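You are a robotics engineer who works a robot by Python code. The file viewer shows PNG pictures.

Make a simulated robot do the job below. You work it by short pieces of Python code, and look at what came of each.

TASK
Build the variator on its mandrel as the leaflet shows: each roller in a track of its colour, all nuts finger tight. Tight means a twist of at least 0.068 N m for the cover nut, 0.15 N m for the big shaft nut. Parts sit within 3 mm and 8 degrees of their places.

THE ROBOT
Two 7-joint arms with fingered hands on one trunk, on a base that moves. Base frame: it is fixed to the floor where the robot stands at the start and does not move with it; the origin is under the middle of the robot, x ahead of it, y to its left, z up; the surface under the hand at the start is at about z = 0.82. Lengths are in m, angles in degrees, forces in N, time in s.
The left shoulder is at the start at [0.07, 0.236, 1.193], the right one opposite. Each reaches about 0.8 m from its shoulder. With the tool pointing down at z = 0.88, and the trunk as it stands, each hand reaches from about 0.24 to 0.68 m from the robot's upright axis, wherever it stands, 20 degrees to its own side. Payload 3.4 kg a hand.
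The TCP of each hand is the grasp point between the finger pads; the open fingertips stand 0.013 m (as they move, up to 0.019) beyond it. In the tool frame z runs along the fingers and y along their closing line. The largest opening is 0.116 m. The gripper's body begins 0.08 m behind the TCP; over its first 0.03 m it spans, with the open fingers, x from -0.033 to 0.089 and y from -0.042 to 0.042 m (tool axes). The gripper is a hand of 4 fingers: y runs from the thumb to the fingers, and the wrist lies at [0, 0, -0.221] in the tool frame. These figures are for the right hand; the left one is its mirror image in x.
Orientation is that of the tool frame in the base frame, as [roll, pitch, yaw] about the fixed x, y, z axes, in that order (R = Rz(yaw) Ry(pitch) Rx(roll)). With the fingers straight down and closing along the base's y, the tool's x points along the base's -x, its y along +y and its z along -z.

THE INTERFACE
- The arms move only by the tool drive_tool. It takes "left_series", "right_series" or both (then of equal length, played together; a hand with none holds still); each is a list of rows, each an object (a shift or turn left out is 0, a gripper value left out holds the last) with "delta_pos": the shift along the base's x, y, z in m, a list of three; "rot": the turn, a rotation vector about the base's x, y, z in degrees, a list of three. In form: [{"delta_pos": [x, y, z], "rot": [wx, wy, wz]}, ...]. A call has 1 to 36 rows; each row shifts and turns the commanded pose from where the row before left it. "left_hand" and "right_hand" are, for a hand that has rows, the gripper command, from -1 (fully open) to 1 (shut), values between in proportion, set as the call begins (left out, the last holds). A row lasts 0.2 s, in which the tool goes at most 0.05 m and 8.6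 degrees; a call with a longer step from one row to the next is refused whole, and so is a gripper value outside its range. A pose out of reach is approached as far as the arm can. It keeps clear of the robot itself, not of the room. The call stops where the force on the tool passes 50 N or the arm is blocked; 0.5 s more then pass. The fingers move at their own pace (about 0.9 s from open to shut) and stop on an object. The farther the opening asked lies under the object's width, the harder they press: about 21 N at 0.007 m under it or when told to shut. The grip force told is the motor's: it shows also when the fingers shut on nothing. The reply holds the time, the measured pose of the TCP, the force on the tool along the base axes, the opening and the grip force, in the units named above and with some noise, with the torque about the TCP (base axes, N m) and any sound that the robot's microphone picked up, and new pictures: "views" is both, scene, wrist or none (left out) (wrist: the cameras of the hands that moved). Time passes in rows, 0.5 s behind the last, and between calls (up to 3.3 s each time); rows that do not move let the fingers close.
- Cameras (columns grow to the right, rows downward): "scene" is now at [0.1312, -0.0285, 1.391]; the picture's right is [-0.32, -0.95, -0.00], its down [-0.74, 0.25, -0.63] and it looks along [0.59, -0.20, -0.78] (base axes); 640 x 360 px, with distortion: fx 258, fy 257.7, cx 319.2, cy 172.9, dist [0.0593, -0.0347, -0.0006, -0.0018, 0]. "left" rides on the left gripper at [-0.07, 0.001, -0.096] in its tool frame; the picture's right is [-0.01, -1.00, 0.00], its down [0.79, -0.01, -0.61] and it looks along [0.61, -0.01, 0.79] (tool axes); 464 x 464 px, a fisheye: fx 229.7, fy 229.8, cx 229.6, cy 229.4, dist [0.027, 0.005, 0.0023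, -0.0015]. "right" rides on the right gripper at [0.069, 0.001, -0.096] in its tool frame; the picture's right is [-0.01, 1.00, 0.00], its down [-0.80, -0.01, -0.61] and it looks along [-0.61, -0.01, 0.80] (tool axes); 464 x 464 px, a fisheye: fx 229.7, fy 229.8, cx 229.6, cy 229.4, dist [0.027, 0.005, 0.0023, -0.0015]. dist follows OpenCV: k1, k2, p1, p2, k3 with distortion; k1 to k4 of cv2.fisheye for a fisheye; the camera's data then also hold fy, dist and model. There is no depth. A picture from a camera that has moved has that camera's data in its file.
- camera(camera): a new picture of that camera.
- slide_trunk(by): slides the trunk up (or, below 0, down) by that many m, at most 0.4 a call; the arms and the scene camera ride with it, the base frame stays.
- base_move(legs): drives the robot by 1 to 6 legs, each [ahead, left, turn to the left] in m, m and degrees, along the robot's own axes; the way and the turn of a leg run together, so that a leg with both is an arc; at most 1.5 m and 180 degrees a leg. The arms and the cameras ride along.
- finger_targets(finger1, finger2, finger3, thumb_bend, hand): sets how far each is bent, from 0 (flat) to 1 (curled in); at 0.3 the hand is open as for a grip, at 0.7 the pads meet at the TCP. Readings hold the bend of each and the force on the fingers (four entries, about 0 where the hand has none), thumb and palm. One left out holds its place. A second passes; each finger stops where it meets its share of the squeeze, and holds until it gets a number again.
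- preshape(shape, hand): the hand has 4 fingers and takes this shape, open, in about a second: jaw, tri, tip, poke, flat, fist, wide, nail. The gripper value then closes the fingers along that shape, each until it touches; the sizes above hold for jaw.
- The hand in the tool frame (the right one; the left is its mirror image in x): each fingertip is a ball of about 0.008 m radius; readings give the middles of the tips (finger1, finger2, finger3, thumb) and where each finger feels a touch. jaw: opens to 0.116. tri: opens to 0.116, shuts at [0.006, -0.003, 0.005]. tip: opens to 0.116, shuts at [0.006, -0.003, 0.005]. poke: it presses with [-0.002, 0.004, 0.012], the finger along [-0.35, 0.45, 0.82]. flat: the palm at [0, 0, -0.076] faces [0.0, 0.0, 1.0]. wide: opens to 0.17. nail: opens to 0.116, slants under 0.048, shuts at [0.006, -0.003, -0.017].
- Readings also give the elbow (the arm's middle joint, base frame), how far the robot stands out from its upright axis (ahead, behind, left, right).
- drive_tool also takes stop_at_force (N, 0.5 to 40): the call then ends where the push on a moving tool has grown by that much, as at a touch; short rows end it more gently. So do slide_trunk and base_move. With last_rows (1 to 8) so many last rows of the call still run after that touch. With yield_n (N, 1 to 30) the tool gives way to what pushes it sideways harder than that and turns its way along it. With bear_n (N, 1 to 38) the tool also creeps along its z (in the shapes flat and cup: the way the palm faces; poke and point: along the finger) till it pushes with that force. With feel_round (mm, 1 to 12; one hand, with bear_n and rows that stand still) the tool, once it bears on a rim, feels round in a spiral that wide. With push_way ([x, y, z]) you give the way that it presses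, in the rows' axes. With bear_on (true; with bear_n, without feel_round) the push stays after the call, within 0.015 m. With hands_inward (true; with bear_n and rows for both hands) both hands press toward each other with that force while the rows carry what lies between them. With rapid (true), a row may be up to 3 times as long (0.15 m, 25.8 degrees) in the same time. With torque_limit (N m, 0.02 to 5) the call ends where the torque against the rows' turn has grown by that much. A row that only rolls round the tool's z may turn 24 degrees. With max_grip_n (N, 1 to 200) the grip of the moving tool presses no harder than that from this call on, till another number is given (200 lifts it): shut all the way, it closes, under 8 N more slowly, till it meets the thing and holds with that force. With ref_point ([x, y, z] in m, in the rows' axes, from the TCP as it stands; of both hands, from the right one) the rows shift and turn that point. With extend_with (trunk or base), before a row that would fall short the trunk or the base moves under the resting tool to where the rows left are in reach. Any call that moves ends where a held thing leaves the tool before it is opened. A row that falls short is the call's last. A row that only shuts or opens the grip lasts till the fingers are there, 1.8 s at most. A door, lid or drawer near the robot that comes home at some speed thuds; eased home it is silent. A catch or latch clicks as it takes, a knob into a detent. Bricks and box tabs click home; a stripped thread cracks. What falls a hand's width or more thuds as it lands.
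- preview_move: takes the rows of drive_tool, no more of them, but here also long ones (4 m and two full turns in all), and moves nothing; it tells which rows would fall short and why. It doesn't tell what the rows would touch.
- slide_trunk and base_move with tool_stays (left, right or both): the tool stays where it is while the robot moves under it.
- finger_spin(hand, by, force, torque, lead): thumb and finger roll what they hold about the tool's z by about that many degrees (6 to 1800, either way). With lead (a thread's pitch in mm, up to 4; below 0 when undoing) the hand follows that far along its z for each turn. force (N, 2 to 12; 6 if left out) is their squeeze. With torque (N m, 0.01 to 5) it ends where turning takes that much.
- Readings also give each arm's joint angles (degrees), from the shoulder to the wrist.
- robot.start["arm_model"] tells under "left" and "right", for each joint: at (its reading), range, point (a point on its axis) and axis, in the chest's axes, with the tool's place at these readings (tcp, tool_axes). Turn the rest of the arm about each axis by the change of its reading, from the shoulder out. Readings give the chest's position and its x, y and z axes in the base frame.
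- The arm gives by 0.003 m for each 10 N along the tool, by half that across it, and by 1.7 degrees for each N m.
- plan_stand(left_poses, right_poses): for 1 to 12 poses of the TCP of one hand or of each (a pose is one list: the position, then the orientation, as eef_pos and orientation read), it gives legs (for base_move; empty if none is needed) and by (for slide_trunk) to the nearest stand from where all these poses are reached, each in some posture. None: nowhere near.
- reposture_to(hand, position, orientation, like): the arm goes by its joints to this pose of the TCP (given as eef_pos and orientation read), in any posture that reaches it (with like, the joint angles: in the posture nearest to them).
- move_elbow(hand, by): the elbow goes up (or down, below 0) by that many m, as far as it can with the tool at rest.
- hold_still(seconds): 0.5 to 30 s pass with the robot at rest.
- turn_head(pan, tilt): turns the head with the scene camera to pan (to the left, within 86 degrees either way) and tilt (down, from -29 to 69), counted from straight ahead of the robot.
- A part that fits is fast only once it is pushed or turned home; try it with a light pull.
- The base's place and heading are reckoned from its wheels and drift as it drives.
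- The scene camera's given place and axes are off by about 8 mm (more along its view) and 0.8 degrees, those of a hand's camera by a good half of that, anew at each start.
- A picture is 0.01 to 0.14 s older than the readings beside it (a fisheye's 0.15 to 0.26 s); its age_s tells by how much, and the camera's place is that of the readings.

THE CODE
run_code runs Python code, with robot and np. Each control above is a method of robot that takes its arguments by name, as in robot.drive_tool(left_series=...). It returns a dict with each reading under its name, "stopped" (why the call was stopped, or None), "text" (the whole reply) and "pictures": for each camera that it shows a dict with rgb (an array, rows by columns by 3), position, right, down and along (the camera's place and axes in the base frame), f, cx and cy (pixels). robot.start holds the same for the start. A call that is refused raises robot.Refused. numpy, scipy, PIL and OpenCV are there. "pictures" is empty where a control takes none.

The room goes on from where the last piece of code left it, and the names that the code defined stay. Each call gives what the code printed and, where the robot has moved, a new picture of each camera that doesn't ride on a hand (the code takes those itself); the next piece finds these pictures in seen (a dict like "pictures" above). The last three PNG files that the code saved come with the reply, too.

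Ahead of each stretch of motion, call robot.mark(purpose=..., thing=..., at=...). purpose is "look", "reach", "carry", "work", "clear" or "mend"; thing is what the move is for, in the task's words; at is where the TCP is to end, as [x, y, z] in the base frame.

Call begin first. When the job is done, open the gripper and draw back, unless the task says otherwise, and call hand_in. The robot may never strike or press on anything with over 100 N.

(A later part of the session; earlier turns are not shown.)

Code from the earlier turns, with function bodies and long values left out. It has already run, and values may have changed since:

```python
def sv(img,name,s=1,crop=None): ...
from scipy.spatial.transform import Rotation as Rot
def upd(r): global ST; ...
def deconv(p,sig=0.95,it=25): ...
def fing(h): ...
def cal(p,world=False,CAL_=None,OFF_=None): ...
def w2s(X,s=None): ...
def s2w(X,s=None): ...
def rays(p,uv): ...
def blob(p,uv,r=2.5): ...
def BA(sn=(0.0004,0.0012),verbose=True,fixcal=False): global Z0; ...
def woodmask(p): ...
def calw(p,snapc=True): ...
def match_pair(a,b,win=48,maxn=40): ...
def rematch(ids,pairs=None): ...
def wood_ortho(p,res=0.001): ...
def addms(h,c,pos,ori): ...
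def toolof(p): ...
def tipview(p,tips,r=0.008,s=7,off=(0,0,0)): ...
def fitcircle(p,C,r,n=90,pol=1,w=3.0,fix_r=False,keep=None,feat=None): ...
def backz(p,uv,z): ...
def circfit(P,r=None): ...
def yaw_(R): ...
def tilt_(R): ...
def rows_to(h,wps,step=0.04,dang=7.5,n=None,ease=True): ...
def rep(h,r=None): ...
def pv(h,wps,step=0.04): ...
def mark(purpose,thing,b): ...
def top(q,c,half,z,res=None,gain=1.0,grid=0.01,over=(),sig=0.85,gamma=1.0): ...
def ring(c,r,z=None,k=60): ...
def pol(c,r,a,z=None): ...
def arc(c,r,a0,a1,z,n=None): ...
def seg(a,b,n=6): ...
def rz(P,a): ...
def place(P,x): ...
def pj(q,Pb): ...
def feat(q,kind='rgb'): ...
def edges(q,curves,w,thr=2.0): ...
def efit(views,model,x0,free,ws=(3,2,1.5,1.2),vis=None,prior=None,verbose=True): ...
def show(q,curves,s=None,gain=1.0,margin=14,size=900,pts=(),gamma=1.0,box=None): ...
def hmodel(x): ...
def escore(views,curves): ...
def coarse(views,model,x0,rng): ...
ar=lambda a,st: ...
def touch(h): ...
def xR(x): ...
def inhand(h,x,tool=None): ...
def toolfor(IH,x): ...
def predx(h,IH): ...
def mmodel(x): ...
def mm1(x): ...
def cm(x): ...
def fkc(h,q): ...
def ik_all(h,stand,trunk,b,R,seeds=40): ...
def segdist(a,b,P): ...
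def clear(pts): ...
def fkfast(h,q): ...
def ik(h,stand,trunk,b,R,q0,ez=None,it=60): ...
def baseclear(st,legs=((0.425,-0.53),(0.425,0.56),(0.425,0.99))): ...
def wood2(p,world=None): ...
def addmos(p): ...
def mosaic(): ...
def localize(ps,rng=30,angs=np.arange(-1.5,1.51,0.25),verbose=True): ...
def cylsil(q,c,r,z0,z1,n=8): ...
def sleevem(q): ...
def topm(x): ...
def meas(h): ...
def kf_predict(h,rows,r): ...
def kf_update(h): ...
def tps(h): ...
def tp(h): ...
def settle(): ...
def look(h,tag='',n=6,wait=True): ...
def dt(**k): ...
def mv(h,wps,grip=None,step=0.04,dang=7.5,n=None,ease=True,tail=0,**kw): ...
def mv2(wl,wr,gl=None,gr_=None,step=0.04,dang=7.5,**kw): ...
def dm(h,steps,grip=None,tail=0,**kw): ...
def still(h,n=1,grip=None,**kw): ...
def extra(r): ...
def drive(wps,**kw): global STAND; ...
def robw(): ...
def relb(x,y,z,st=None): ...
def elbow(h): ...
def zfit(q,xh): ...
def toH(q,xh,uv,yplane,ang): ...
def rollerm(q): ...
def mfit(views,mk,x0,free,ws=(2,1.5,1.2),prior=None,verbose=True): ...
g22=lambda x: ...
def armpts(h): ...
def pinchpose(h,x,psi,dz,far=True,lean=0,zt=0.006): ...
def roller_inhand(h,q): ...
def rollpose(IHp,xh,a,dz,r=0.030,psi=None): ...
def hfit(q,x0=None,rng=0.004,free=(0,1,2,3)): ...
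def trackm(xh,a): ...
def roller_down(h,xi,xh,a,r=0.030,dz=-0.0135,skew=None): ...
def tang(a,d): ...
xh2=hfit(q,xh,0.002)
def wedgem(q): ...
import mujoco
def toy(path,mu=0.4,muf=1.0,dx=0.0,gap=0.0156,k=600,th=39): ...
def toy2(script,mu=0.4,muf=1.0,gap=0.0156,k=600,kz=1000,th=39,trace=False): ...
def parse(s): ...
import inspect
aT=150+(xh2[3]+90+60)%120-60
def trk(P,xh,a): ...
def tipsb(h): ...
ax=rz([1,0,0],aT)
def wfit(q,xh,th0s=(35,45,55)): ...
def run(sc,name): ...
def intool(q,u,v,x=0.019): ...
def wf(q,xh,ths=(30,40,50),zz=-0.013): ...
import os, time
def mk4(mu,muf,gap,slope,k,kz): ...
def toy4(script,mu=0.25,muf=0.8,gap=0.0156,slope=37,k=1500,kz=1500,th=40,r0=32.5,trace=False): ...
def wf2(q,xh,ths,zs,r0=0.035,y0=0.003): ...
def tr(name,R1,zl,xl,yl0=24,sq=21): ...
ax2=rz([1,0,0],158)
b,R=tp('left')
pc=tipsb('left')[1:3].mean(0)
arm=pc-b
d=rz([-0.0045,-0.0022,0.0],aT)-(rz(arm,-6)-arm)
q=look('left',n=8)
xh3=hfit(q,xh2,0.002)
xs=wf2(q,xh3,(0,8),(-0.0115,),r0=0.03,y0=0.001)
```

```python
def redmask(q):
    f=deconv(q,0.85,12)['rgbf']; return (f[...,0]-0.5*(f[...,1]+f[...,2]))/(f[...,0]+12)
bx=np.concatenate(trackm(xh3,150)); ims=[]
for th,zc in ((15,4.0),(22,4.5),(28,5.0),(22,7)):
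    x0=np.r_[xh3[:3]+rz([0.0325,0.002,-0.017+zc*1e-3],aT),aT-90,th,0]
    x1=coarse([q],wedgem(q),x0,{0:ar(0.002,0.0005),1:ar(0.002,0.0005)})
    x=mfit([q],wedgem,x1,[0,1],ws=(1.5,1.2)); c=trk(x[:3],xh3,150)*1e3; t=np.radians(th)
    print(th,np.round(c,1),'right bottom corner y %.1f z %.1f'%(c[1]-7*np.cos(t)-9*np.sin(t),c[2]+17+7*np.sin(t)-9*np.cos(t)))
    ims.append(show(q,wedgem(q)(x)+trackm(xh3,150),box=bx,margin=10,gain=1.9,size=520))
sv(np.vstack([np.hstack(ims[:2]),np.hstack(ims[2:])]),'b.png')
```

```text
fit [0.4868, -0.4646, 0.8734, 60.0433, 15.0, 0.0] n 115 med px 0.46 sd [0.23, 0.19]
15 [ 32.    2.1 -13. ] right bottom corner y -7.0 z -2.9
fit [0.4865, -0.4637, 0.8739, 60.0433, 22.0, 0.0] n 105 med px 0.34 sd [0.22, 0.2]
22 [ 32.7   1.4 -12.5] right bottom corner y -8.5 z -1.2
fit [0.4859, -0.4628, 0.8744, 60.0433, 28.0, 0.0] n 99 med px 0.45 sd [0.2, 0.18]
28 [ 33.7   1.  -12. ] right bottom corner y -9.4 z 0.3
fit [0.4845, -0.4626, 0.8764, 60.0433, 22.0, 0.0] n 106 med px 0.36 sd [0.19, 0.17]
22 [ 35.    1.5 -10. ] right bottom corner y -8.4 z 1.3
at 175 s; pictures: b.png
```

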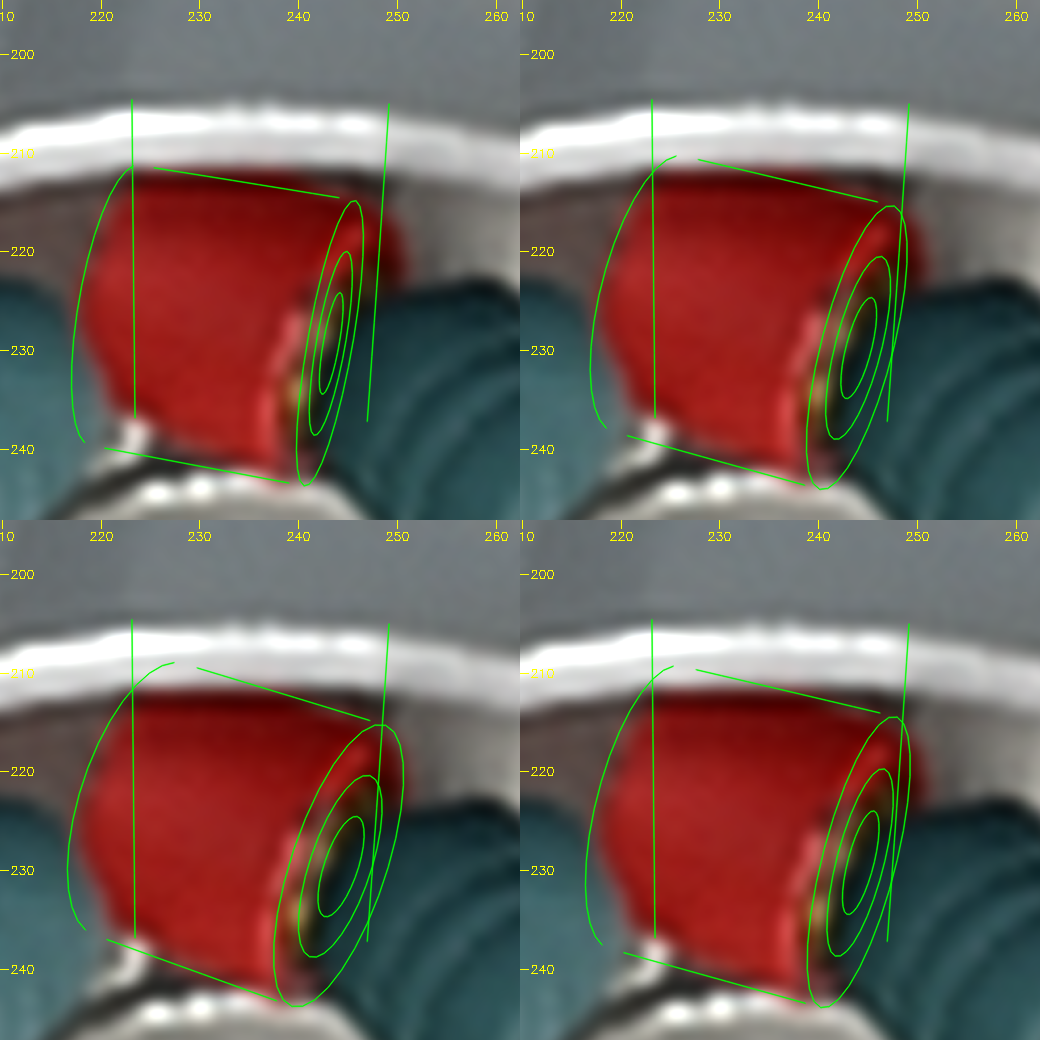

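```python
b,R=tp('left'); pc=xh3[:3]+rz([0.0325,0.001,-0.012],aT); arm=pc-b
def rotd(arm,rv): return Rot.from_rotvec(np.radians(rv)).apply(arm)-arm
d1=rz([0,0.0009,0.0026],aT)-rotd(arm,ax*6)
d2=rz([0,0.0011,0.0022],aT)-rotd(arm,ax*16)-d1
dm('left',[(d1,ax*6,3),(d2,ax*10,4)],tail=1)
q=look('left',n=8); xh3=hfit(q,xh2,0.002); fing('left'); touch('left')
print(np.round(trk(tipsb('left'),xh3,150)*1e3,1))
def cands(q,xh,cs,r0=0.0325):
    bx=np.concatenate(trackm(xh,150)); ims=[]
    for th,zc in cs:
        x0=np.r_[xh[:3]+rz([r0,0.001,-0.017+zc*1e-3],aT),aT-90,th,0]
        x1=coarse([q],wedgem(q),x0,{0:ar(0.002,0.0005),1:ar(0.002,0.0005)})
        x=mfit([q],wedgem,x1,[0,1],ws=(1.5,1.2)); c=trk(x[:3],xh,150)*1e3; t=np.radians(th)
        print(th,np.round(c,1),'right bottom corner y %.1f z %.1f'%(c[1]-7*np.cos(t)-9*np.sin(t),c[2]+17+7*np.sin(t)-9*np.cos(t)))
        ims.append(show(q,wedgem(q)(x)+trackm(xh,150),box=bx,margin=14,gain=1.9,size=520))
    sv(np.vstack([np.hstack(ims[:2]),np.hstack(ims[2:])]),'b.png')
cands(q,xh3,((0,6),(8,6),(15,6),(22,6)))
```

```text
left t=176.9 at [ 0.4724 -0.4548  0.8877] yaw 149.9 tilt [ -8.  -14.3] F [-1.1 -1.8  2.1] M [-0.03 -0.05 -0.03] w 0.1711 g 2.5 j [  91  131 -107  105  -82   85   48]
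fit [0.5147, -0.4796, 0.8875, -89.8765, 0.0, 0.0] n 313 med px 0.25 sd [0.1, 0.11, 0.14, 0.16]
left fingers w 0.1711 bend [0.0, 0.66, 0.66, 0.0] tips [[-0.0189, 0.0939, -0.0129], [0.0187, 0.0129, 0.0057], [0.0187, -0.0143, 0.0056], [-0.0198, -0.0915, -0.0118]] ff [0.0, 4.4, 4.5, 0.0, 0.0, 0.1]
touch [None, [0.0166, 0.0078, 0.0092], [0.0168, -0.0106, 0.006], None] meanF [ 0.43 -1.52  2.24]
[[ 67.8  85.8  39.2]
 [ 29.8  13.6  -1.5]
 [ 29.6 -12.5  -9.2]
 [ 67.8 -91.6 -14.6]]
fit [0.4853, -0.4635, 0.8765, 60.0433, 0.0, 0.0] n 102 med px 0.37 sd [0.23, 0.19]
0 [ 33.6   0.7 -11. ] right bottom corner y -6.3 z -3.0
fit [0.4851, -0.4631, 0.8765, 60.0433, 8.0, 0.0] n 101 med px 0.37 sd [0.16, 0.16]
8 [ 33.9   0.4 -11. ] right bottom corner y -7.7 z -1.9
fit [0.486, -0.4626, 0.8765, 60.0433, 15.0, 0.0] n 95 med px 0.37 sd [0.17, 0.18]
15 [ 33.4  -0.4 -11. ] right bottom corner y -9.5 z -0.9
fit [0.4865, -0.4624, 0.8765, 60.0433, 22.0, 0.0] n 105 med px 0.31 sd [0.17, 0.18]
22 [ 33.   -0.8 -11. ] right bottom corner y -10.7 z 0.3
at 177 s; pictures: scene, b.png
```

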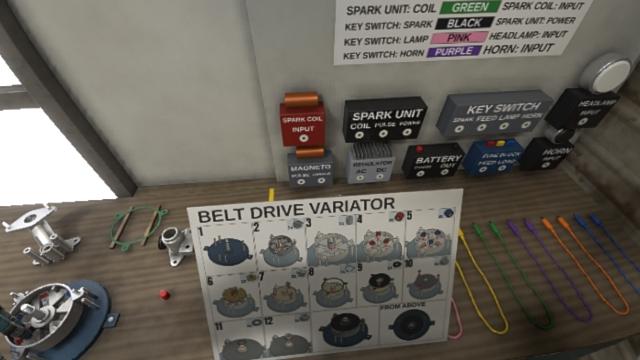

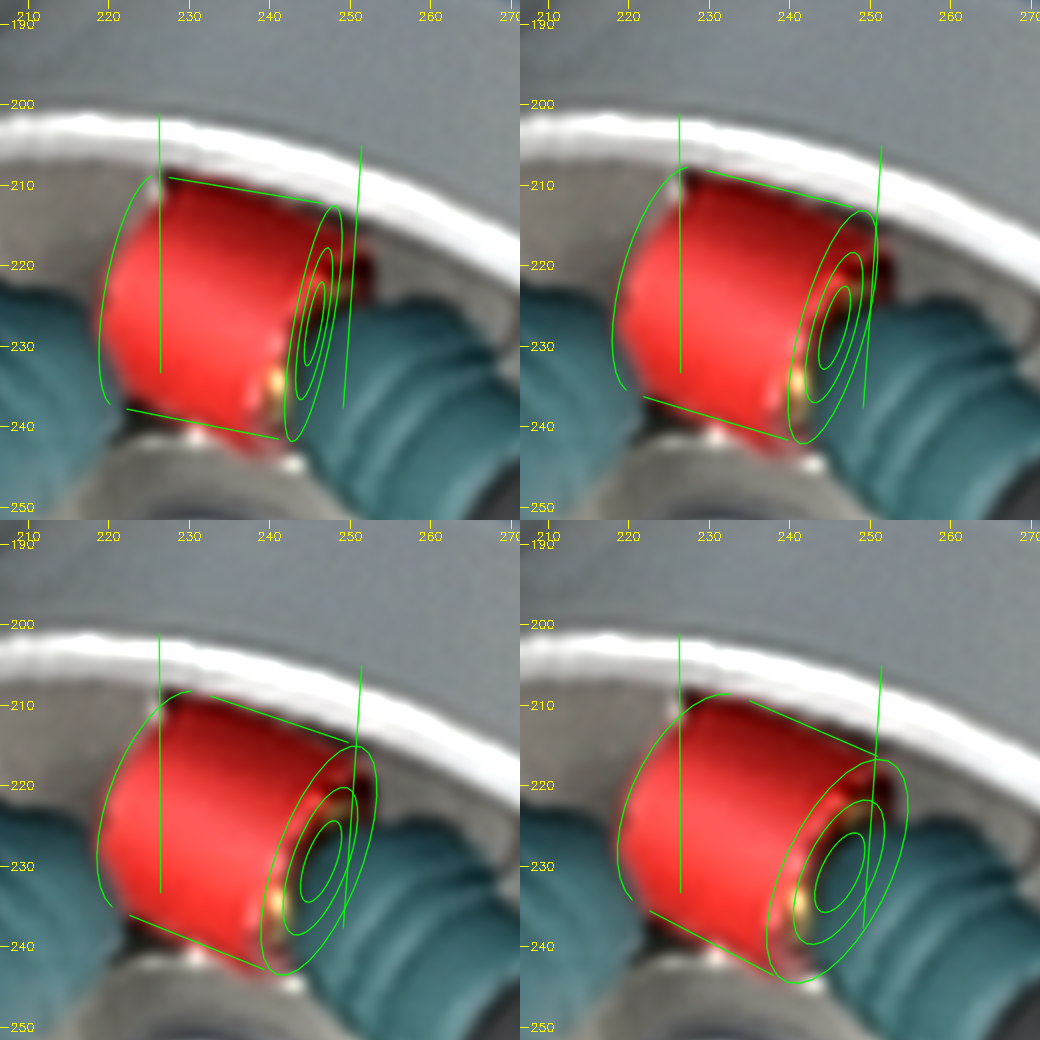

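```python
b,R=tp('left'); arm=tipsb('left')[2]-b
d1=rz([0,0.0005,0.0004],aT)-rotd(arm,ax*6)
dm('left',[(d1,ax*6,3),(rz([0,0.0026,0],aT),0,3)],tail=1)
q=look('left',n=8); xh3=hfit(q,xh2,0.002); fing('left'); touch('left')
print(np.round(trk(tipsb('left'),xh3,150)*1e3,1))
cands(q,xh3,((8,7),(14,7),(20,7),(26,7)))
```

```text
left t=179.3 at [ 0.472  -0.4569  0.8893] yaw 149.8 tilt [-10.9 -19.1] F [0.1 0.1 4.6] M [-0.02 -0.07  0.02] w 0.1711 g 3.3 j [  91  128 -108   99  -77   89   45]
fit [0.5142, -0.4799, 0.8878, -89.4175, 0.0, 0.0] n 299 med px 0.18 sd [0.09, 0.13, 0.13, 0.15]
left fingers w 0.1711 bend [0.0, 0.7, 0.65, 0.0] tips [[-0.0189, 0.0939, -0.0129], [0.0196, 0.0073, 0.0046], [0.0191, -0.0148, 0.0051], [-0.0198, -0.0915, -0.0118]] ff [0.0, 2.0, 4.1, 0.0, 0.0, 0.1]
touch [None, [0.0175, 0.0029, 0.0089], [0.0169, -0.0142, 0.0102], None] meanF [ 0.86 -0.9   4.09]
[[ 68.6  81.8  49.4]
 [ 28.9   9.1   0.1]
 [ 29.  -11.1  -8.9]
 [ 66.8 -88.9 -23. ]]
fit [0.4835, -0.4643, 0.8778, 60.0433, 8.0, 0.0] n 97 med px 0.26 sd [0.12, 0.15]
8 [ 34.4   1.5 -10. ] right bottom corner y -6.7 z -0.9
fit [0.4838, -0.4639, 0.8778, 60.0433, 14.0, 0.0] n 99 med px 0.38 sd [0.18, 0.16]
14 [ 34.3   1.  -10. ] right bottom corner y -7.9 z -0.0
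fit [0.4838, -0.4635, 0.8778, 60.0433, 20.0, 0.0] n 97 med px 0.38 sd [0.15, 0.17]
20 [ 34.5   0.7 -10. ] right bottom corner y -8.9 z 0.9
fit [0.4834, -0.4636, 0.8778, 60.0433, 26.0, 0.0] n 106 med px 0.42 sd [0.16, 0.21]
26 [ 34.8   1.  -10. ] right bottom corner y -9.3 z 2.0
at 180 s; pictures: scene, b.png
```

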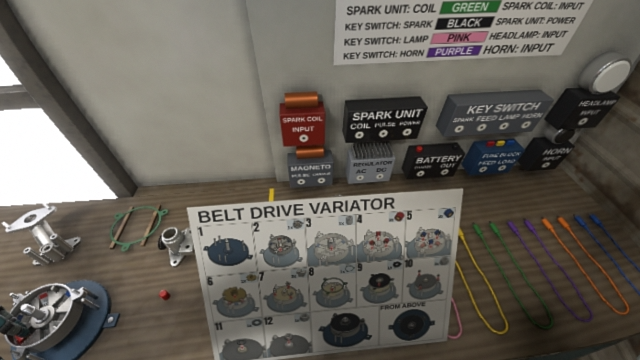

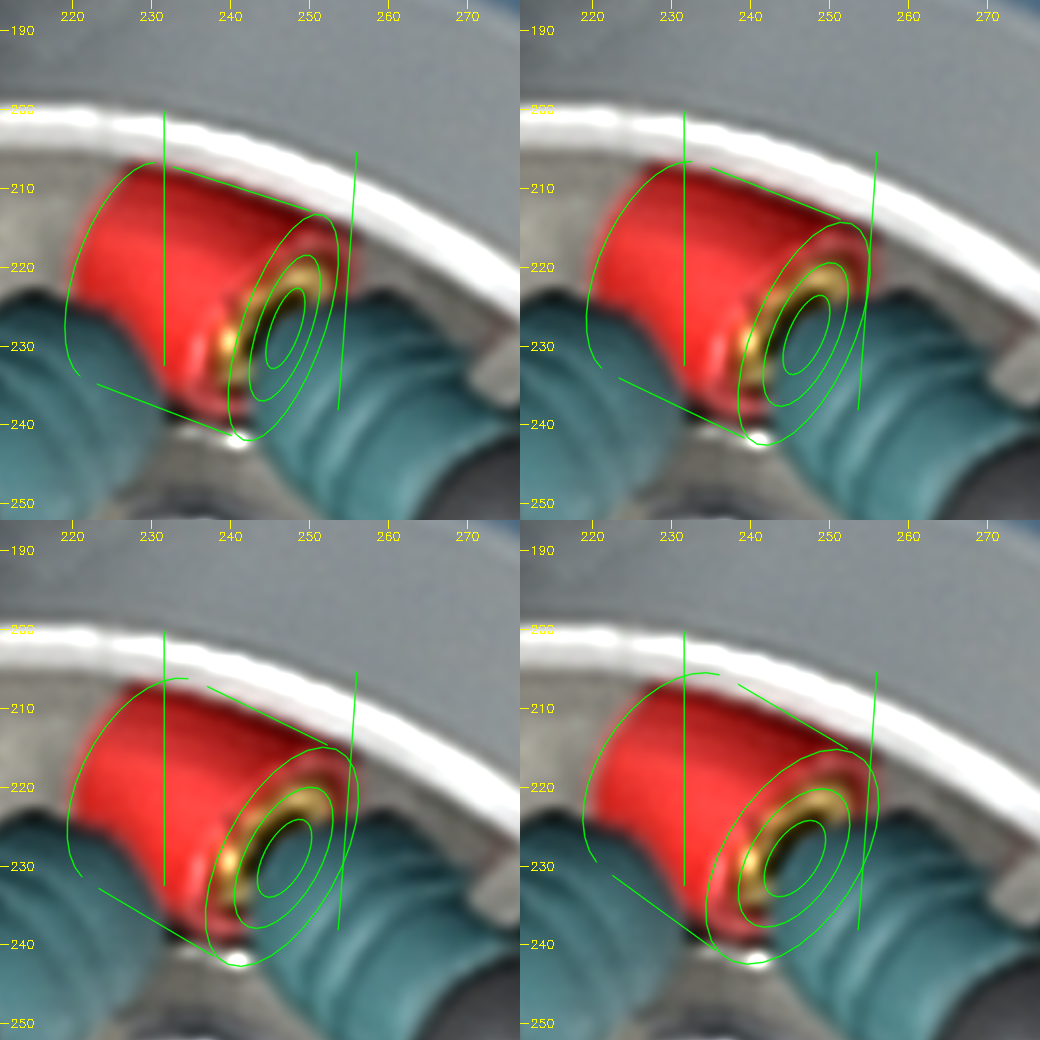

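```python
_M5={}
def mk5(mu,muf,slope,kz=1100,k=1500,gap=0.0156):
    key=(mu,muf,slope,kz,k)
    if key in _M5: return _M5[key]
    g2=gap/2
    def fb(n,s): return f'<body name="{n}"><joint name="{n}x" type="slide" axis="1 0 0" damping="8"/><joint name="{n}y" type="slide" axis="0 1 0" damping="8"/><joint name="{n}z" type="slide" axis="0 0 1" damping="8"/><joint name="{n}r" type="hinge" axis="1 0 0" damping="0.02" armature="0.0001"/><geom type="capsule" fromto="0 0 0 0 {s*0.010} 0.024" size="0.0079" mass="0.03" priority="1" friction="{muf} 0.002 0.0001" contype="2" conaffinity="1"/></body>'
    ac=lambda n:f'<position joint="{n}x" kp="2000"/><position joint="{n}y" kp="{k}"/><position joint="{n}z" kp="{kz}"/><position joint="{n}r" kp="3"/>'
    rim=''.join(f'<geom type="box" size="0.002 0.005 0.014" pos="{0.0545*np.cos(a)} {0.0545*np.sin(a)} 0.003" euler="0 0 {np.degrees(a)}"/>' for a in np.radians(np.arange(-50,51,10)))
    s=np.radians(slope); L=0.0105/np.sin(s)/2; cx=0.033+L*np.cos(s)+0.002*np.sin(s); cz=-0.0105+L*np.sin(s)-0.002*np.cos(s); xe=0.033+2*L*np.cos(s)
    xml=f'''<mujoco><option timestep="0.0005" cone="elliptic" impratio="5"/><default><geom solref="0.004 1" condim="4" friction="{mu} 0.0005 0.0001"/></default><worldbody>
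    <geom type="box" size="0.03 0.015 0.01" pos="0.035 {g2+0.015} -0.01"/><geom type="box" size="0.03 0.015 0.01" pos="0.035 {-g2-0.015} -0.01"/><geom type="box" size="0.03 0.015 0.005" pos="0.035 0 -0.0155"/>
    <geom type="cylinder" size="0.019 0.01" pos="0 0 -0.0062"/><geom type="cylinder" size="0.011 0.01" pos="0 0 -0.002"/><geom type="cylinder" size="0.007 0.03" pos="0 0 0.02"/>
    <geom type="box" size="{L} 0.008 0.002" pos="{cx} 0 {cz}" euler="0 {-slope} 0"/><geom type="box" size="0.005 0.008 0.002" pos="{xe+0.005} 0 -0.002"/>{rim}
    <geom type="box" size="0.005 0.0025 0.007" pos="{0.0485*0.866} {-0.02425} 0.007" euler="0 0 -30"/>
    <body name="r"><freejoint/><geom type="cylinder" size="0.009 0.007" euler="90 0 0" mass="0.012"/></body>{fb('b',-1)}
    </worldbody><actuator>{ac('b')}</actuator></mujoco>'''
    m=mujoco.MjModel.from_xml_string(xml); _M5[key]=(m,mujoco.MjData(m)); return _M5[key]
def toy5(script,mu=0.25,muf=0.8,slope=37,th=32,r0=34.5,trace=False,gap=0.0156):
    m,d=mk5(mu,muf,slope); mujoco.mj_resetData(m,d); P=np.array(script,float)*[1e-3,1e-3,1e-3,np.pi/180]; t=np.radians(th); g2=gap/2*1e3
    A=9-g2*np.sin(t); Bq=7-g2*np.cos(t); d.qpos[:3]=np.array([r0,np.sin(t)*A-np.cos(t)*Bq,np.sin(t)*Bq+np.cos(t)*A+0.05])*1e-3; d.qpos[3:7]=[np.cos(t/2),-np.sin(t/2),0,0]
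    d.qpos[7:]=P[0]; d.ctrl[:]=P[0]; ang=lambda:-np.degrees(np.arcsin(d.xmat[1].reshape(3,3)[2,1])); fm=0; hist=[]
    mujoco.mj_step(m,d,nstep=10)
    for a,b in zip(P[:-1],P[1:]):
        n=int(np.abs((b-a)*[1,1,1,0.02]).max()/0.025/0.005)+1
        for i in range(n):
            d.ctrl[:]=a+(b-a)*(i+1)/n; mujoco.mj_step(m,d,nstep=10); fm=max(fm,np.linalg.norm(d.actuator_force[:3]))
        hist.append(ang())
        if trace: print(np.round(d.qpos[:3]*1e3,1),round(ang()),np.round(d.qpos[7:10]*1e3,1),np.round(d.actuator_force,1))
    mujoco.mj_step(m,d,nstep=400)
    return ang(),d.qpos[2]*1e3,fm,hist[-2]
E=[(mu,muf,sl) for mu in (0.15,0.25,0.4) for muf,sl in ((0.6,33),(1.0,40))]
print(toy5([(29,-12.5,8,22),(29,-11,6,22),(30,-10.5,6,15),(31,-10.5,6,9),(32,-10.5,6,3),(31,-14,16,3)],trace=True))
for dx in (0,2,4):
  for ye in (-12,-11,-10,-9):
    for ze in (7.5,5.5):
      out=[toy5([(29,-12.5,8,22),(29,-11,ze,22),(29+dx,ye,ze,3),(28+dx,ye-3,16,3)],mu,muf,sl) for mu,muf,sl in E]
      print(dx,ye,ze,' '.join('%3d>%3d/%4.1fN'%(o[3],o[0],o[2]) for o in out))
```

```text
[34.4  2.5  4.5] 29 [ 29.  -12.7   7.8] [ 0.   2.5 -2.   0. ]
[34.6  2.4  4.5] 25 [ 29.4 -12.3   7.9] [ 1.2  2.6 -2.1 -0. ]
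[35.1  2.1  4.3] 21 [ 30.  -12.3   7.9] [ 2.   2.7 -2.1 -0. ]
[35.7  1.8  4.3] 15 [ 30.7 -12.5   7.9] [ 2.6  3.  -2.1 -0. ]
[28.3  0.2 -1.5] 0 [ 31.  -14.   15.6] [-0.  -0.   0.4 -0. ]
(np.float64(0.0005355318247940001), np.float64(-1.5040597662993775), np.float64(4.445964916700783), np.float64(14.925941591273343))
0 -12 7.5  17>  0/ 2.3N  15>  0/ 2.3N  18>  0/ 2.5N  16>  0/ 2.4N  20> 21/ 2.6N  16>  0/ 2.4N
0 -12 5.5  17>  0/ 3.5N  16>  0/ 3.5N  18>  0/ 3.6N  16>  0/ 3.5N  19>  0/ 3.7N  16>  0/ 3.5N
0 -11 7.5  17>  0/ 2.3N  16>  0/ 2.3N  19>  0/ 2.5N  17>  0/ 2.4N  25> 24/ 2.6N  17> 22/ 2.4N
0 -11 5.5  18>  0/ 3.5N  16>  0/ 3.5N  18>  0/ 3.6N  17>  0/ 3.5N  19> 19/ 3.7N  16>  0/ 3.5N
0 -10 7.5  19> 45/ 3.3N  19> 50/ 3.3N  21> 43/ 3.3N  19> 42/ 3.3N  29> 34/ 3.3N  19> 26/ 3.3N
0 -10 5.5  19>  0/ 4.2N  16> 47/ 4.3N  19> 25/ 4.3N  17> 42/ 4.3N  20> 21/ 4.3N  16> 24/ 4.3N
0 -9 7.5  22> 50/ 4.4N  21> 51/ 4.4N  23> 42/ 4.3N  22> 43/ 4.4N  29> 36/ 4.3N  22> 36/ 4.4N
0 -9 5.5  19> 49/ 5.3N  17> 51/ 5.4N  19> 42/ 5.4N  17> 44/ 5.5N  20> 35/ 5.4N  17> 36/ 5.5N
2 -12 7.5  15>  0/ 2.3N  10>  0/ 2.3N  19>  0/ 2.5N  10>  0/ 2.4N  29> 34/ 2.6N  10>  0/ 2.4N
2 -12 5.5  17>  0/ 3.5N  13>  0/ 3.5N  18>  0/ 3.6N  14>  0/ 3.7N  20> 19/ 3.7N  15>  0/ 3.9N
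2 -11 7.5  17>  0/ 2.4N  13>  0/ 2.8N  19>  0/ 2.5N  14>  0/ 2.9N  29> 32/ 2.6N  15>  0/ 3.1N
2 -11 5.5  17>  0/ 3.5N  14>  0/ 4.1N  18>  0/ 3.6N  15>  0/ 4.3N  20> 19/ 3.8N  16>  0/ 4.5N
2 -10 7.5  20> 50/ 3.4N  17>  0/ 3.8N  20> 39/ 3.4N  18>  0/ 4.0N  30> 33/ 3.7N  20>  0/ 4.3N
2 -10 5.5  18> 49/ 4.5N  14>  0/ 5.0N  19> 25/ 4.6N  16>  0/ 5.2N  20> 21/ 4.7N  16>  0/ 5.3N
2 -9 7.5  22> 51/ 4.5N  20> 52/ 4.9N  23> 43/ 4.6N  22> 45/ 5.1N  30> 35/ 4.9N  18> 36/ 4.8N
2 -9 5.5  18> 49/ 5.6N  15> 52/ 6.1N  19> 43/ 5.7N  16> 45/ 6.2N  20> 25/ 5.7N  17> 34/ 6.3N
4 -12 7.5  12>  0/ 2.7N   7>  0/ 3.3N  14>  0/ 2.6N   6>  0/ 3.5N  29> 32/ 2.6N   5>  0/ 3.6N
4 -12 5.5  13>  0/ 3.7N   8>  0/ 4.1N  15>  0/ 3.6N   7>  0/ 4.3N  27> 34/ 3.7N   7>  0/ 4.5N
4 -11 7.5  14>  0/ 3.1N   9>  0/ 3.6N  15>  0/ 3.0N   8>  0/ 3.7N  28> 34/ 2.7N   8>  0/ 3.8N
4 -11 5.5  13>  0/ 4.1N   9>  0/ 4.8N  15>  0/ 4.2N   8>  0/ 5.0N  20> 23/ 4.2N   8>  0/ 5.1N
4 -10 7.5  16>  0/ 3.8N  12>  0/ 4.4N  18>  0/ 4.0N  12>  0/ 4.6N  28> 35/ 3.9N  12>  0/ 4.9N
4 -10 5.5  14>  0/ 5.0N  10>  0/ 5.8N  16>  0/ 5.2N   9>  0/ 5.9N  20> 34/ 5.2N   9>  0/ 6.1N
4 -9 7.5  19> 52/ 4.9N  16>  0/ 5.4N  21> 46/ 5.1N  16>  0/ 5.8N  28> 37/ 5.2N  16>  0/ 5.9N
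4 -9 5.5  14> 52/ 6.1N  10>  0/ 6.8N  16> 44/ 6.3N  10>  0/ 7.0N  20> 37/ 6.4N  10>  0/ 7.0N
at 180 s; pictures: none, as the robot has not moved
```

```python
upd(robot.finger_targets(hand='left',finger2=0.61))
fing('left'); touch('left')
b,R=tp('left'); arm=tipsb('left')[2]-b
st=[];prev=np.zeros(3)
for i in range(1,4):
    cur=rz([0.002,-0.001,0],aT)*i/3-rotd(arm,ax*-6*i); st.append((cur-prev,ax*-6,2)); prev=cur
dm('left',st,tail=1)
q=look('left',n=8); xh3=hfit(q,xh2,0.002); fing('left'); touch('left')
print(np.round(trk(tipsb('left'),xh3,150)*1e3,1))
cands(q,xh3,((8,4),(14,4),(20,4.5),(28,5)),r0=0.035)
```

```text
left fingers w 0.1711 bend [0.0, 0.62, 0.66, 0.0] tips [[-0.0189, 0.0939, -0.0129], [0.0192, 0.0207, 0.0038], [0.019, -0.0147, 0.0051], [-0.0198, -0.0915, -0.0118]] ff [0.1, 0.0, 4.0, 0.1, 0.1, 0.0]
touch [None, None, [0.0158, -0.0144, 0.007], None] meanF [1.77 1.15 2.75]
left t=183.4 at [ 0.4694 -0.4568  0.8852] yaw 149.7 tilt [-2.2 -4.1] F [ 1.9 -0.8  2. ] M [ 0.01 -0.09  0.02] w 0.1711 g 2.3 j [  88  138 -106  117  -92   76   54]
fit [0.5132, -0.4814, 0.8867, -89.6974, 0.0, 0.0] n 323 med px 0.26 sd [0.12, 0.09, 0.15, 0.11]
left fingers w 0.1711 bend [0.0, 0.62, 0.67, 0.0] tips [[-0.0189, 0.0939, -0.0129], [0.0192, 0.0207, 0.0038], [0.0192, -0.0126, 0.0043], [-0.0198, -0.0915, -0.0118]] ff [0.0, 0.1, 4.5, 0.1, 0.0, 0.1]
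touch [None, None, [0.0151, -0.017, 0.0017], None] meanF [2.58 0.4  2.92]
[[ 70.7  92.3  18.8]
 [ 31.8  21.2  -3.8]
 [ 31.5 -12.   -7.1]
 [ 69.8 -92.3   2.1]]
fit [0.4834, -0.4677, 0.8737, 60.0433, 8.0, 0.0] n 102 med px 0.43 sd [0.2, 0.18]
8 [ 32.7   2.8 -13. ] right bottom corner y -5.4 z -3.9
fit [0.4828, -0.4667, 0.8737, 60.0433, 14.0, 0.0] n 99 med px 0.34 sd [0.2, 0.19]
14 [ 33.7   2.3 -13. ] right bottom corner y -6.7 z -3.0
fit [0.4833, -0.467, 0.8742, 60.0433, 20.0, 0.0] n 98 med px 0.40 sd [0.18, 0.18]
20 [ 33.1   2.2 -12.5] right bottom corner y -7.4 z -1.6
fit [0.4823, -0.4671, 0.8747, 60.0433, 28.0, 0.0] n 101 med px 0.28 sd [0.14, 0.13]
28 [ 33.8   2.9 -12. ] right bottom corner y -7.5 z 0.3
at 184 s; pictures: scene, b.png
```

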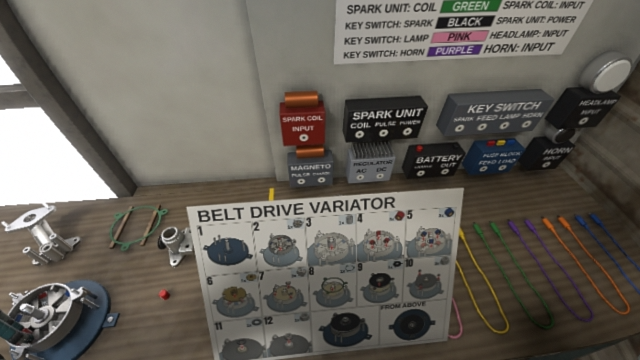

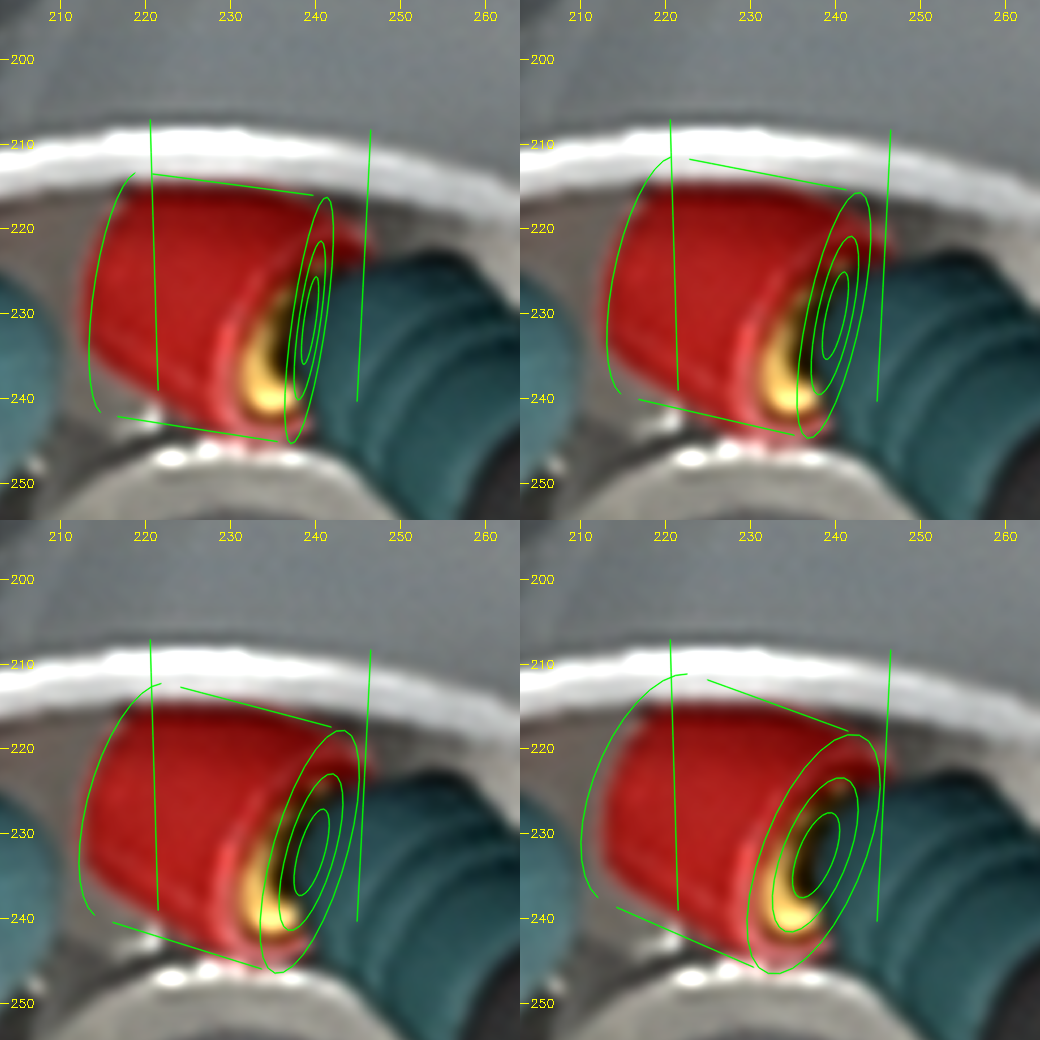

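```python
exec(inspect.getsource(mk5).replace('pos="{0.0485*0.866} {-0.02425} 0.007"','pos="{0.047*0.866} {-0.0235} 0.007"')); _M5.clear()
print(toy5([(31.5,-13,10,4.5),(31.5,-12,10,4.5),(29.5,-12,9.5,4.5),(29,-11.5,8,2),(29,-11.5,6,0),(28,-14.5,16,0)],th=38,r0=33.5,trace=True))
for xe in (29.5,28):
 for y1,z1 in ((-12,10),(-10.5,10),(-10.5,11.5),(-9,12.5)):
  for ye in (-12.5,-11.5,-10.5):
      out=[toy5([(31.5,-13,10,4.5),(31.5,-12,10,4.5),(xe,y1,z1,4.5),(xe,ye,5.5,0),(xe-1,ye-3,16,0)],mu,muf,sl,th=38,r0=33.5) for mu,muf,sl in E]
      print(xe,y1,z1,ye,' '.join('%3d>%3d/%4.1fN'%(o[3],o[0],o[2]) for o in out))
```

```text
[33.   1.8  3.7] 40 [ 30.9 -12.2  10.1] [ 1.2  0.4 -0.2 -0. ]
[31.7  2.2  4.2] 34 [ 29.6 -12.2   9.5] [-0.3  0.2 -0.1 -0. ]
[31.1  2.3  4.3] 31 [ 29.1 -12.    9.4] [-0.3  0.8 -1.5 -0. ]
[30.8  2.4  4.5] 29 [ 29.  -12.3   8.6] [ 0.1  1.2 -2.8 -0. ]
[30.6  1.7  3.7] 41 [ 28.  -14.5  15.6] [-0.  -0.   0.4 -0. ]
(np.float64(40.689212358079644), np.float64(3.6704774240437588), np.float64(3.100703302480245), np.float64(29.328631005586946))
29.5 -12 10 -12.5  27> 45/ 2.6N  28> 44/ 2.6N  29> 38/ 2.6N  31> 40/ 2.6N  29> 33/ 2.6N  33> 33/ 3.1N
29.5 -12 10 -11.5  24>  0/ 2.9N  29> 45/ 3.8N  28> 40/ 3.1N  33> 41/ 4.2N  29> 33/ 3.3N  35> 33/ 4.4N
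29.5 -12 10 -10.5  21> 44/ 3.8N  30> 44/ 4.7N  31> 44/ 4.4N  33> 41/ 4.8N  32> 34/ 4.6N  35> 34/ 5.0N
29.5 -10.5 10 -12.5  23>  0/ 2.5N  27> 44/ 2.6N  28> 40/ 2.6N  29> 39/ 2.6N  30> 32/ 2.6N  33> 32/ 3.1N
29.5 -10.5 10 -11.5  21>  0/ 2.9N  17>  0/ 2.9N  28> 40/ 3.2N  29> 40/ 3.9N  31> 32/ 3.5N  33> 33/ 4.4N
29.5 -10.5 10 -10.5  20> 45/ 3.8N  18>  0/ 3.8N  29> 44/ 4.4N  29> 43/ 4.7N  32> 34/ 4.7N  33> 33/ 5.0N
29.5 -10.5 11.5 -12.5  25>  0/ 2.5N  27> 44/ 2.6N  28> 39/ 2.6N  29> 40/ 2.6N  30> 32/ 2.6N  33> 32/ 3.0N
29.5 -10.5 11.5 -11.5  22>  0/ 2.9N  21>  0/ 3.5N  28> 40/ 3.1N  29> 40/ 3.9N  31> 32/ 3.5N  33> 32/ 4.4N
29.5 -10.5 11.5 -10.5  20> 45/ 4.0N  18>  0/ 3.8N  29> 43/ 4.4N  29> 42/ 4.7N  32> 33/ 4.7N  33> 32/ 5.0N
29.5 -9 12.5 -12.5  16>  0/ 2.5N  16>  0/ 2.5N  27> 40/ 2.6N  27> 40/ 2.6N  30> 32/ 2.6N  32> 31/ 2.9N
29.5 -9 12.5 -11.5  16>  0/ 2.9N  16>  0/ 2.9N  27> 40/ 3.2N  17>  0/ 2.9N  30> 32/ 3.5N  32> 32/ 4.2N
29.5 -9 12.5 -10.5  16>  0/ 3.8N  16>  0/ 3.8N  28> 44/ 4.4N  18>  0/ 3.8N  31> 33/ 4.6N  31> 32/ 5.0N
28 -12 10 -12.5  26>  0/ 2.6N  28> 44/ 2.6N  28> 40/ 2.6N  31> 40/ 2.7N  28> 34/ 2.6N  32> 32/ 3.0N
28 -12 10 -11.5  23>  0/ 2.9N  29> 45/ 3.7N  27> 40/ 3.1N  33> 41/ 4.2N  26> 25/ 3.1N  34> 33/ 4.3N
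28 -12 10 -10.5  22> 44/ 3.8N  31> 45/ 4.7N  29> 44/ 4.2N  33> 41/ 4.9N  29> 33/ 4.2N  34> 34/ 4.9N
28 -10.5 10 -12.5  23>  0/ 2.5N  17>  0/ 2.5N  27> 40/ 2.6N  28> 40/ 2.6N  30> 33/ 2.6N  31> 32/ 2.8N
28 -10.5 10 -11.5  21>  0/ 2.9N  17>  0/ 2.9N  26> 40/ 3.1N  28> 40/ 3.7N  30> 32/ 3.4N  31> 32/ 4.2N
28 -10.5 10 -10.5  19>  0/ 3.8N  18>  0/ 3.8N  21> 42/ 4.1N  28> 42/ 4.7N  31> 33/ 4.6N  31> 32/ 4.9N
28 -10.5 11.5 -12.5  24>  0/ 2.5N  27> 44/ 2.6N  27> 40/ 2.6N  28> 40/ 2.6N  30> 33/ 2.6N  31> 32/ 2.8N
28 -10.5 11.5 -11.5  21>  0/ 2.9N  17>  0/ 2.9N  27> 41/ 3.1N  28> 40/ 3.8N  30> 33/ 3.4N  31> 32/ 4.1N
28 -10.5 11.5 -10.5  19>  0/ 3.8N  18>  0/ 3.8N  25> 43/ 4.2N  28> 43/ 4.7N  31> 33/ 4.6N  31> 32/ 4.9N
28 -9 12.5 -12.5  17>  0/ 2.5N  16>  0/ 2.5N  27> 40/ 2.6N  16>  0/ 2.5N  29> 33/ 2.6N  29> 33/ 2.6N
28 -9 12.5 -11.5  17>  0/ 2.9N  16>  0/ 2.9N  20>  0/ 2.9N  16>  0/ 2.9N  29> 33/ 3.3N  29> 34/ 3.9N
28 -9 12.5 -10.5  17>  0/ 3.7N  16>  0/ 3.8N  17>  0/ 3.7N  16>  0/ 3.8N  29> 32/ 4.4N  29> 33/ 4.9N
at 184 s; pictures: none, as the robot has not moved
```

```python
rng=np.random.default_rng(0)
def stroke(p,off=(0,0,0)):
    x1,y1,z1,r1,x2,y2,r2=p; o=np.array([*off,0])
    pts=[(x1,y1-2,z1+2,r1),(x1,y1,z1,r1),((x1+x2)/2,(y1+y2)/2,(z1+7.5)/2,(r1+r2)/2),(x2,y2,6.5,r2),(x2-1,y2-3,16,r2)]
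    return [np.array(t)+o for t in pts]
def score(p,n=8,seed=1,show_=False):
    g=np.random.default_rng(seed); s=[]
    for i in range(n):
        mu=(0.25,0.3,0.35,0.4)[i%4]; muf,sl=((0.8,33),(1.1,40))[(i//4)%2]
        o=toy5(stroke(p,g.normal(0,0.6,3)),mu,muf,sl,th=39,r0=33); s.append(o)
    return ' '.join('%3d>%3d/%4.1fN'%(o[3],o[0],o[2]) for o in s)
t0=time.time()
for r1,r2 in ((5,0),(10,-15),(5,-30)):
  for y1,z1 in ((-9,12),(-7,13.5),(-10.5,10),(-8,11.5)):
    for x1,x2 in ((28,29.5),(28,32)):
      for y2 in (-11.5,):
        p=(x1,y1,z1,r1,x2,y2,r2); print(p,score(p))
print(time.time()-t0)
```

```text
(28, -9, 12, 5, 29.5, -11.5, 0)  28> 41/ 3.2N  24> 23/ 3.2N  28> 37/ 3.1N  31> 32/ 2.8N  18>  0/ 3.0N  31> 38/ 3.6N  28> 37/ 2.9N  35> 33/ 4.4N
(28, -9, 12, 5, 32, -11.5, 0)  30> 39/ 3.8N  30> 38/ 3.5N  35> 35/ 3.8N  37> 37/ 3.9N  28> 40/ 3.4N  34> 36/ 4.4N  36> 35/ 4.0N  38> 38/ 5.1N
(28, -7, 13.5, 5, 29.5, -11.5, 0)  29> 41/ 3.5N  25> 23/ 3.4N  29> 37/ 3.3N  31> 32/ 3.0N  18>  0/ 3.4N  32> 39/ 3.9N  29> 37/ 3.2N  36> 34/ 4.6N
(28, -7, 13.5, 5, 32, -11.5, 0)  34> 40/ 4.0N  34> 38/ 3.9N  37> 37/ 4.2N  38> 38/ 4.0N  33> 39/ 3.9N  36> 36/ 4.7N  38> 37/ 4.3N  39> 39/ 5.1N
(28, -10.5, 10, 5, 29.5, -11.5, 0)  27> 41/ 3.3N  27> 24/ 3.2N  29> 37/ 3.1N  31> 32/ 2.8N  20>  0/ 2.8N  30> 38/ 3.4N  28> 37/ 2.9N  35> 33/ 4.4N
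(28, -10.5, 10, 5, 32, -11.5, 0)  28> 40/ 3.7N  28> 36/ 3.3N  31> 35/ 3.4N  34> 35/ 3.7N  23>  0/ 3.1N  29> 37/ 4.1N  30> 33/ 3.3N  35> 35/ 4.9N
(28, -8, 11.5, 5, 29.5, -11.5, 0)  28> 42/ 3.7N  26> 23/ 3.6N  29> 37/ 3.5N  31> 32/ 3.1N  18>  0/ 3.4N  30> 39/ 3.9N  28> 38/ 3.5N  34> 33/ 4.4N
(28, -8, 11.5, 5, 32, -11.5, 0)  31> 40/ 3.8N  30> 38/ 3.8N  36> 35/ 4.0N  37> 37/ 3.9N  28> 41/ 3.9N  34> 36/ 4.4N  36> 36/ 4.2N  37> 37/ 5.0N
(28, -9, 12, 10, 29.5, -11.5, -15)  28> 42/ 3.2N  17>  0/ 3.1N  28> 38/ 3.1N  30> 33/ 2.7N  21>  0/ 3.1N  31> 39/ 3.7N  28> 38/ 2.8N  34> 33/ 4.2N
(28, -9, 12, 10, 32, -11.5, -15)  32> 42/ 3.7N  32> 39/ 3.6N  36> 36/ 4.0N  37> 37/ 3.7N  29> 40/ 3.4N  36> 36/ 4.4N  37> 37/ 4.1N  39> 39/ 5.1N
(28, -7, 13.5, 10, 29.5, -11.5, -15)  29> 40/ 3.5N  19> 22/ 3.4N  28> 38/ 3.3N  31> 32/ 2.9N  21>  0/ 3.4N  32> 38/ 3.8N  29> 38/ 3.2N  35> 33/ 4.5N
(28, -7, 13.5, 10, 32, -11.5, -15)  35> 39/ 4.1N  35> 37/ 3.9N  37> 37/ 4.1N  38> 38/ 3.7N  34> 39/ 4.0N  37> 36/ 4.6N  38> 38/ 4.4N  39> 39/ 5.1N
(28, -10.5, 10, 10, 29.5, -11.5, -15)  27> 41/ 3.2N  15>  0/ 2.8N  27> 38/ 3.0N  30> 33/ 2.7N  17>  0/ 2.6N  30> 39/ 3.4N  28> 38/ 2.8N  33> 32/ 4.2N
(28, -10.5, 10, 10, 32, -11.5, -15)  29> 40/ 3.4N  29> 39/ 3.4N  32> 34/ 3.5N  35> 35/ 3.4N  28> 41/ 3.1N  32> 35/ 3.8N  32> 33/ 3.3N  38> 38/ 5.0N
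(28, -8, 11.5, 10, 29.5, -11.5, -15)  28> 41/ 3.6N  16>  0/ 3.6N  28> 37/ 3.5N  30> 32/ 3.1N  16>  0/ 3.5N  30> 38/ 3.9N  28> 37/ 3.5N  33> 32/ 4.3N
(28, -8, 11.5, 10, 32, -11.5, -15)  33> 42/ 3.7N  32> 38/ 3.7N  37> 36/ 4.1N  37> 37/ 3.7N  29> 40/ 3.9N  36> 36/ 4.4N  38> 37/ 4.3N  37> 37/ 4.9N
(28, -9, 12, 5, 29.5, -11.5, -30)  28> 41/ 3.2N  15>  0/ 3.1N  27> 38/ 3.0N  30> 32/ 2.7N  27> 40/ 3.1N  31> 39/ 3.7N  28> 37/ 2.8N  34> 33/ 4.1N
(28, -9, 12, 5, 32, -11.5, -30)  33> 42/ 3.7N  32> 38/ 3.6N  36> 36/ 3.9N  37> 37/ 3.6N  30> 40/ 3.4N  36> 36/ 4.4N  36> 36/ 4.0N  38> 38/ 4.9N
(28, -7, 13.5, 5, 29.5, -11.5, -30)  28> 42/ 3.5N  17>  0/ 3.4N  28> 38/ 3.3N  30> 33/ 2.9N  19>  0/ 3.4N  32> 38/ 3.8N  29> 37/ 3.2N  35> 33/ 4.5N
(28, -7, 13.5, 5, 32, -11.5, -30)  35> 40/ 4.0N  35> 37/ 3.9N  37> 37/ 4.1N  38> 37/ 3.7N  34> 40/ 3.9N  37> 36/ 4.6N  38> 38/ 4.3N  39> 39/ 5.0N
(28, -10.5, 10, 5, 29.5, -11.5, -30)  27> 41/ 3.2N  13>  0/ 2.8N  27> 38/ 3.0N  29> 33/ 2.6N  19>  0/ 2.9N  30> 39/ 3.4N  28> 38/ 2.8N  32> 32/ 4.1N
(28, -10.5, 10, 5, 32, -11.5, -30)  30> 42/ 3.4N  30> 39/ 3.4N  32> 34/ 3.4N  35> 35/ 3.3N  28> 39/ 3.3N  33> 36/ 3.8N  32> 35/ 3.3N  38> 38/ 4.9N
(28, -8, 11.5, 5, 29.5, -11.5, -30)  28> 42/ 3.6N  15>  0/ 3.5N  27> 37/ 3.4N  30> 33/ 3.1N  14>  0/ 3.5N  30> 39/ 3.9N  28> 38/ 3.5N  33> 32/ 4.2N
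(28, -8, 11.5, 5, 32, -11.5, -30)  33> 41/ 3.8N  33> 38/ 3.8N  37> 36/ 4.0N  37> 37/ 3.6N  29> 39/ 3.9N  36> 36/ 4.5N  37> 37/ 4.2N  37> 37/ 4.8N
42.91188073158264
at 184 s; pictures: none, as the robot has not moved
```

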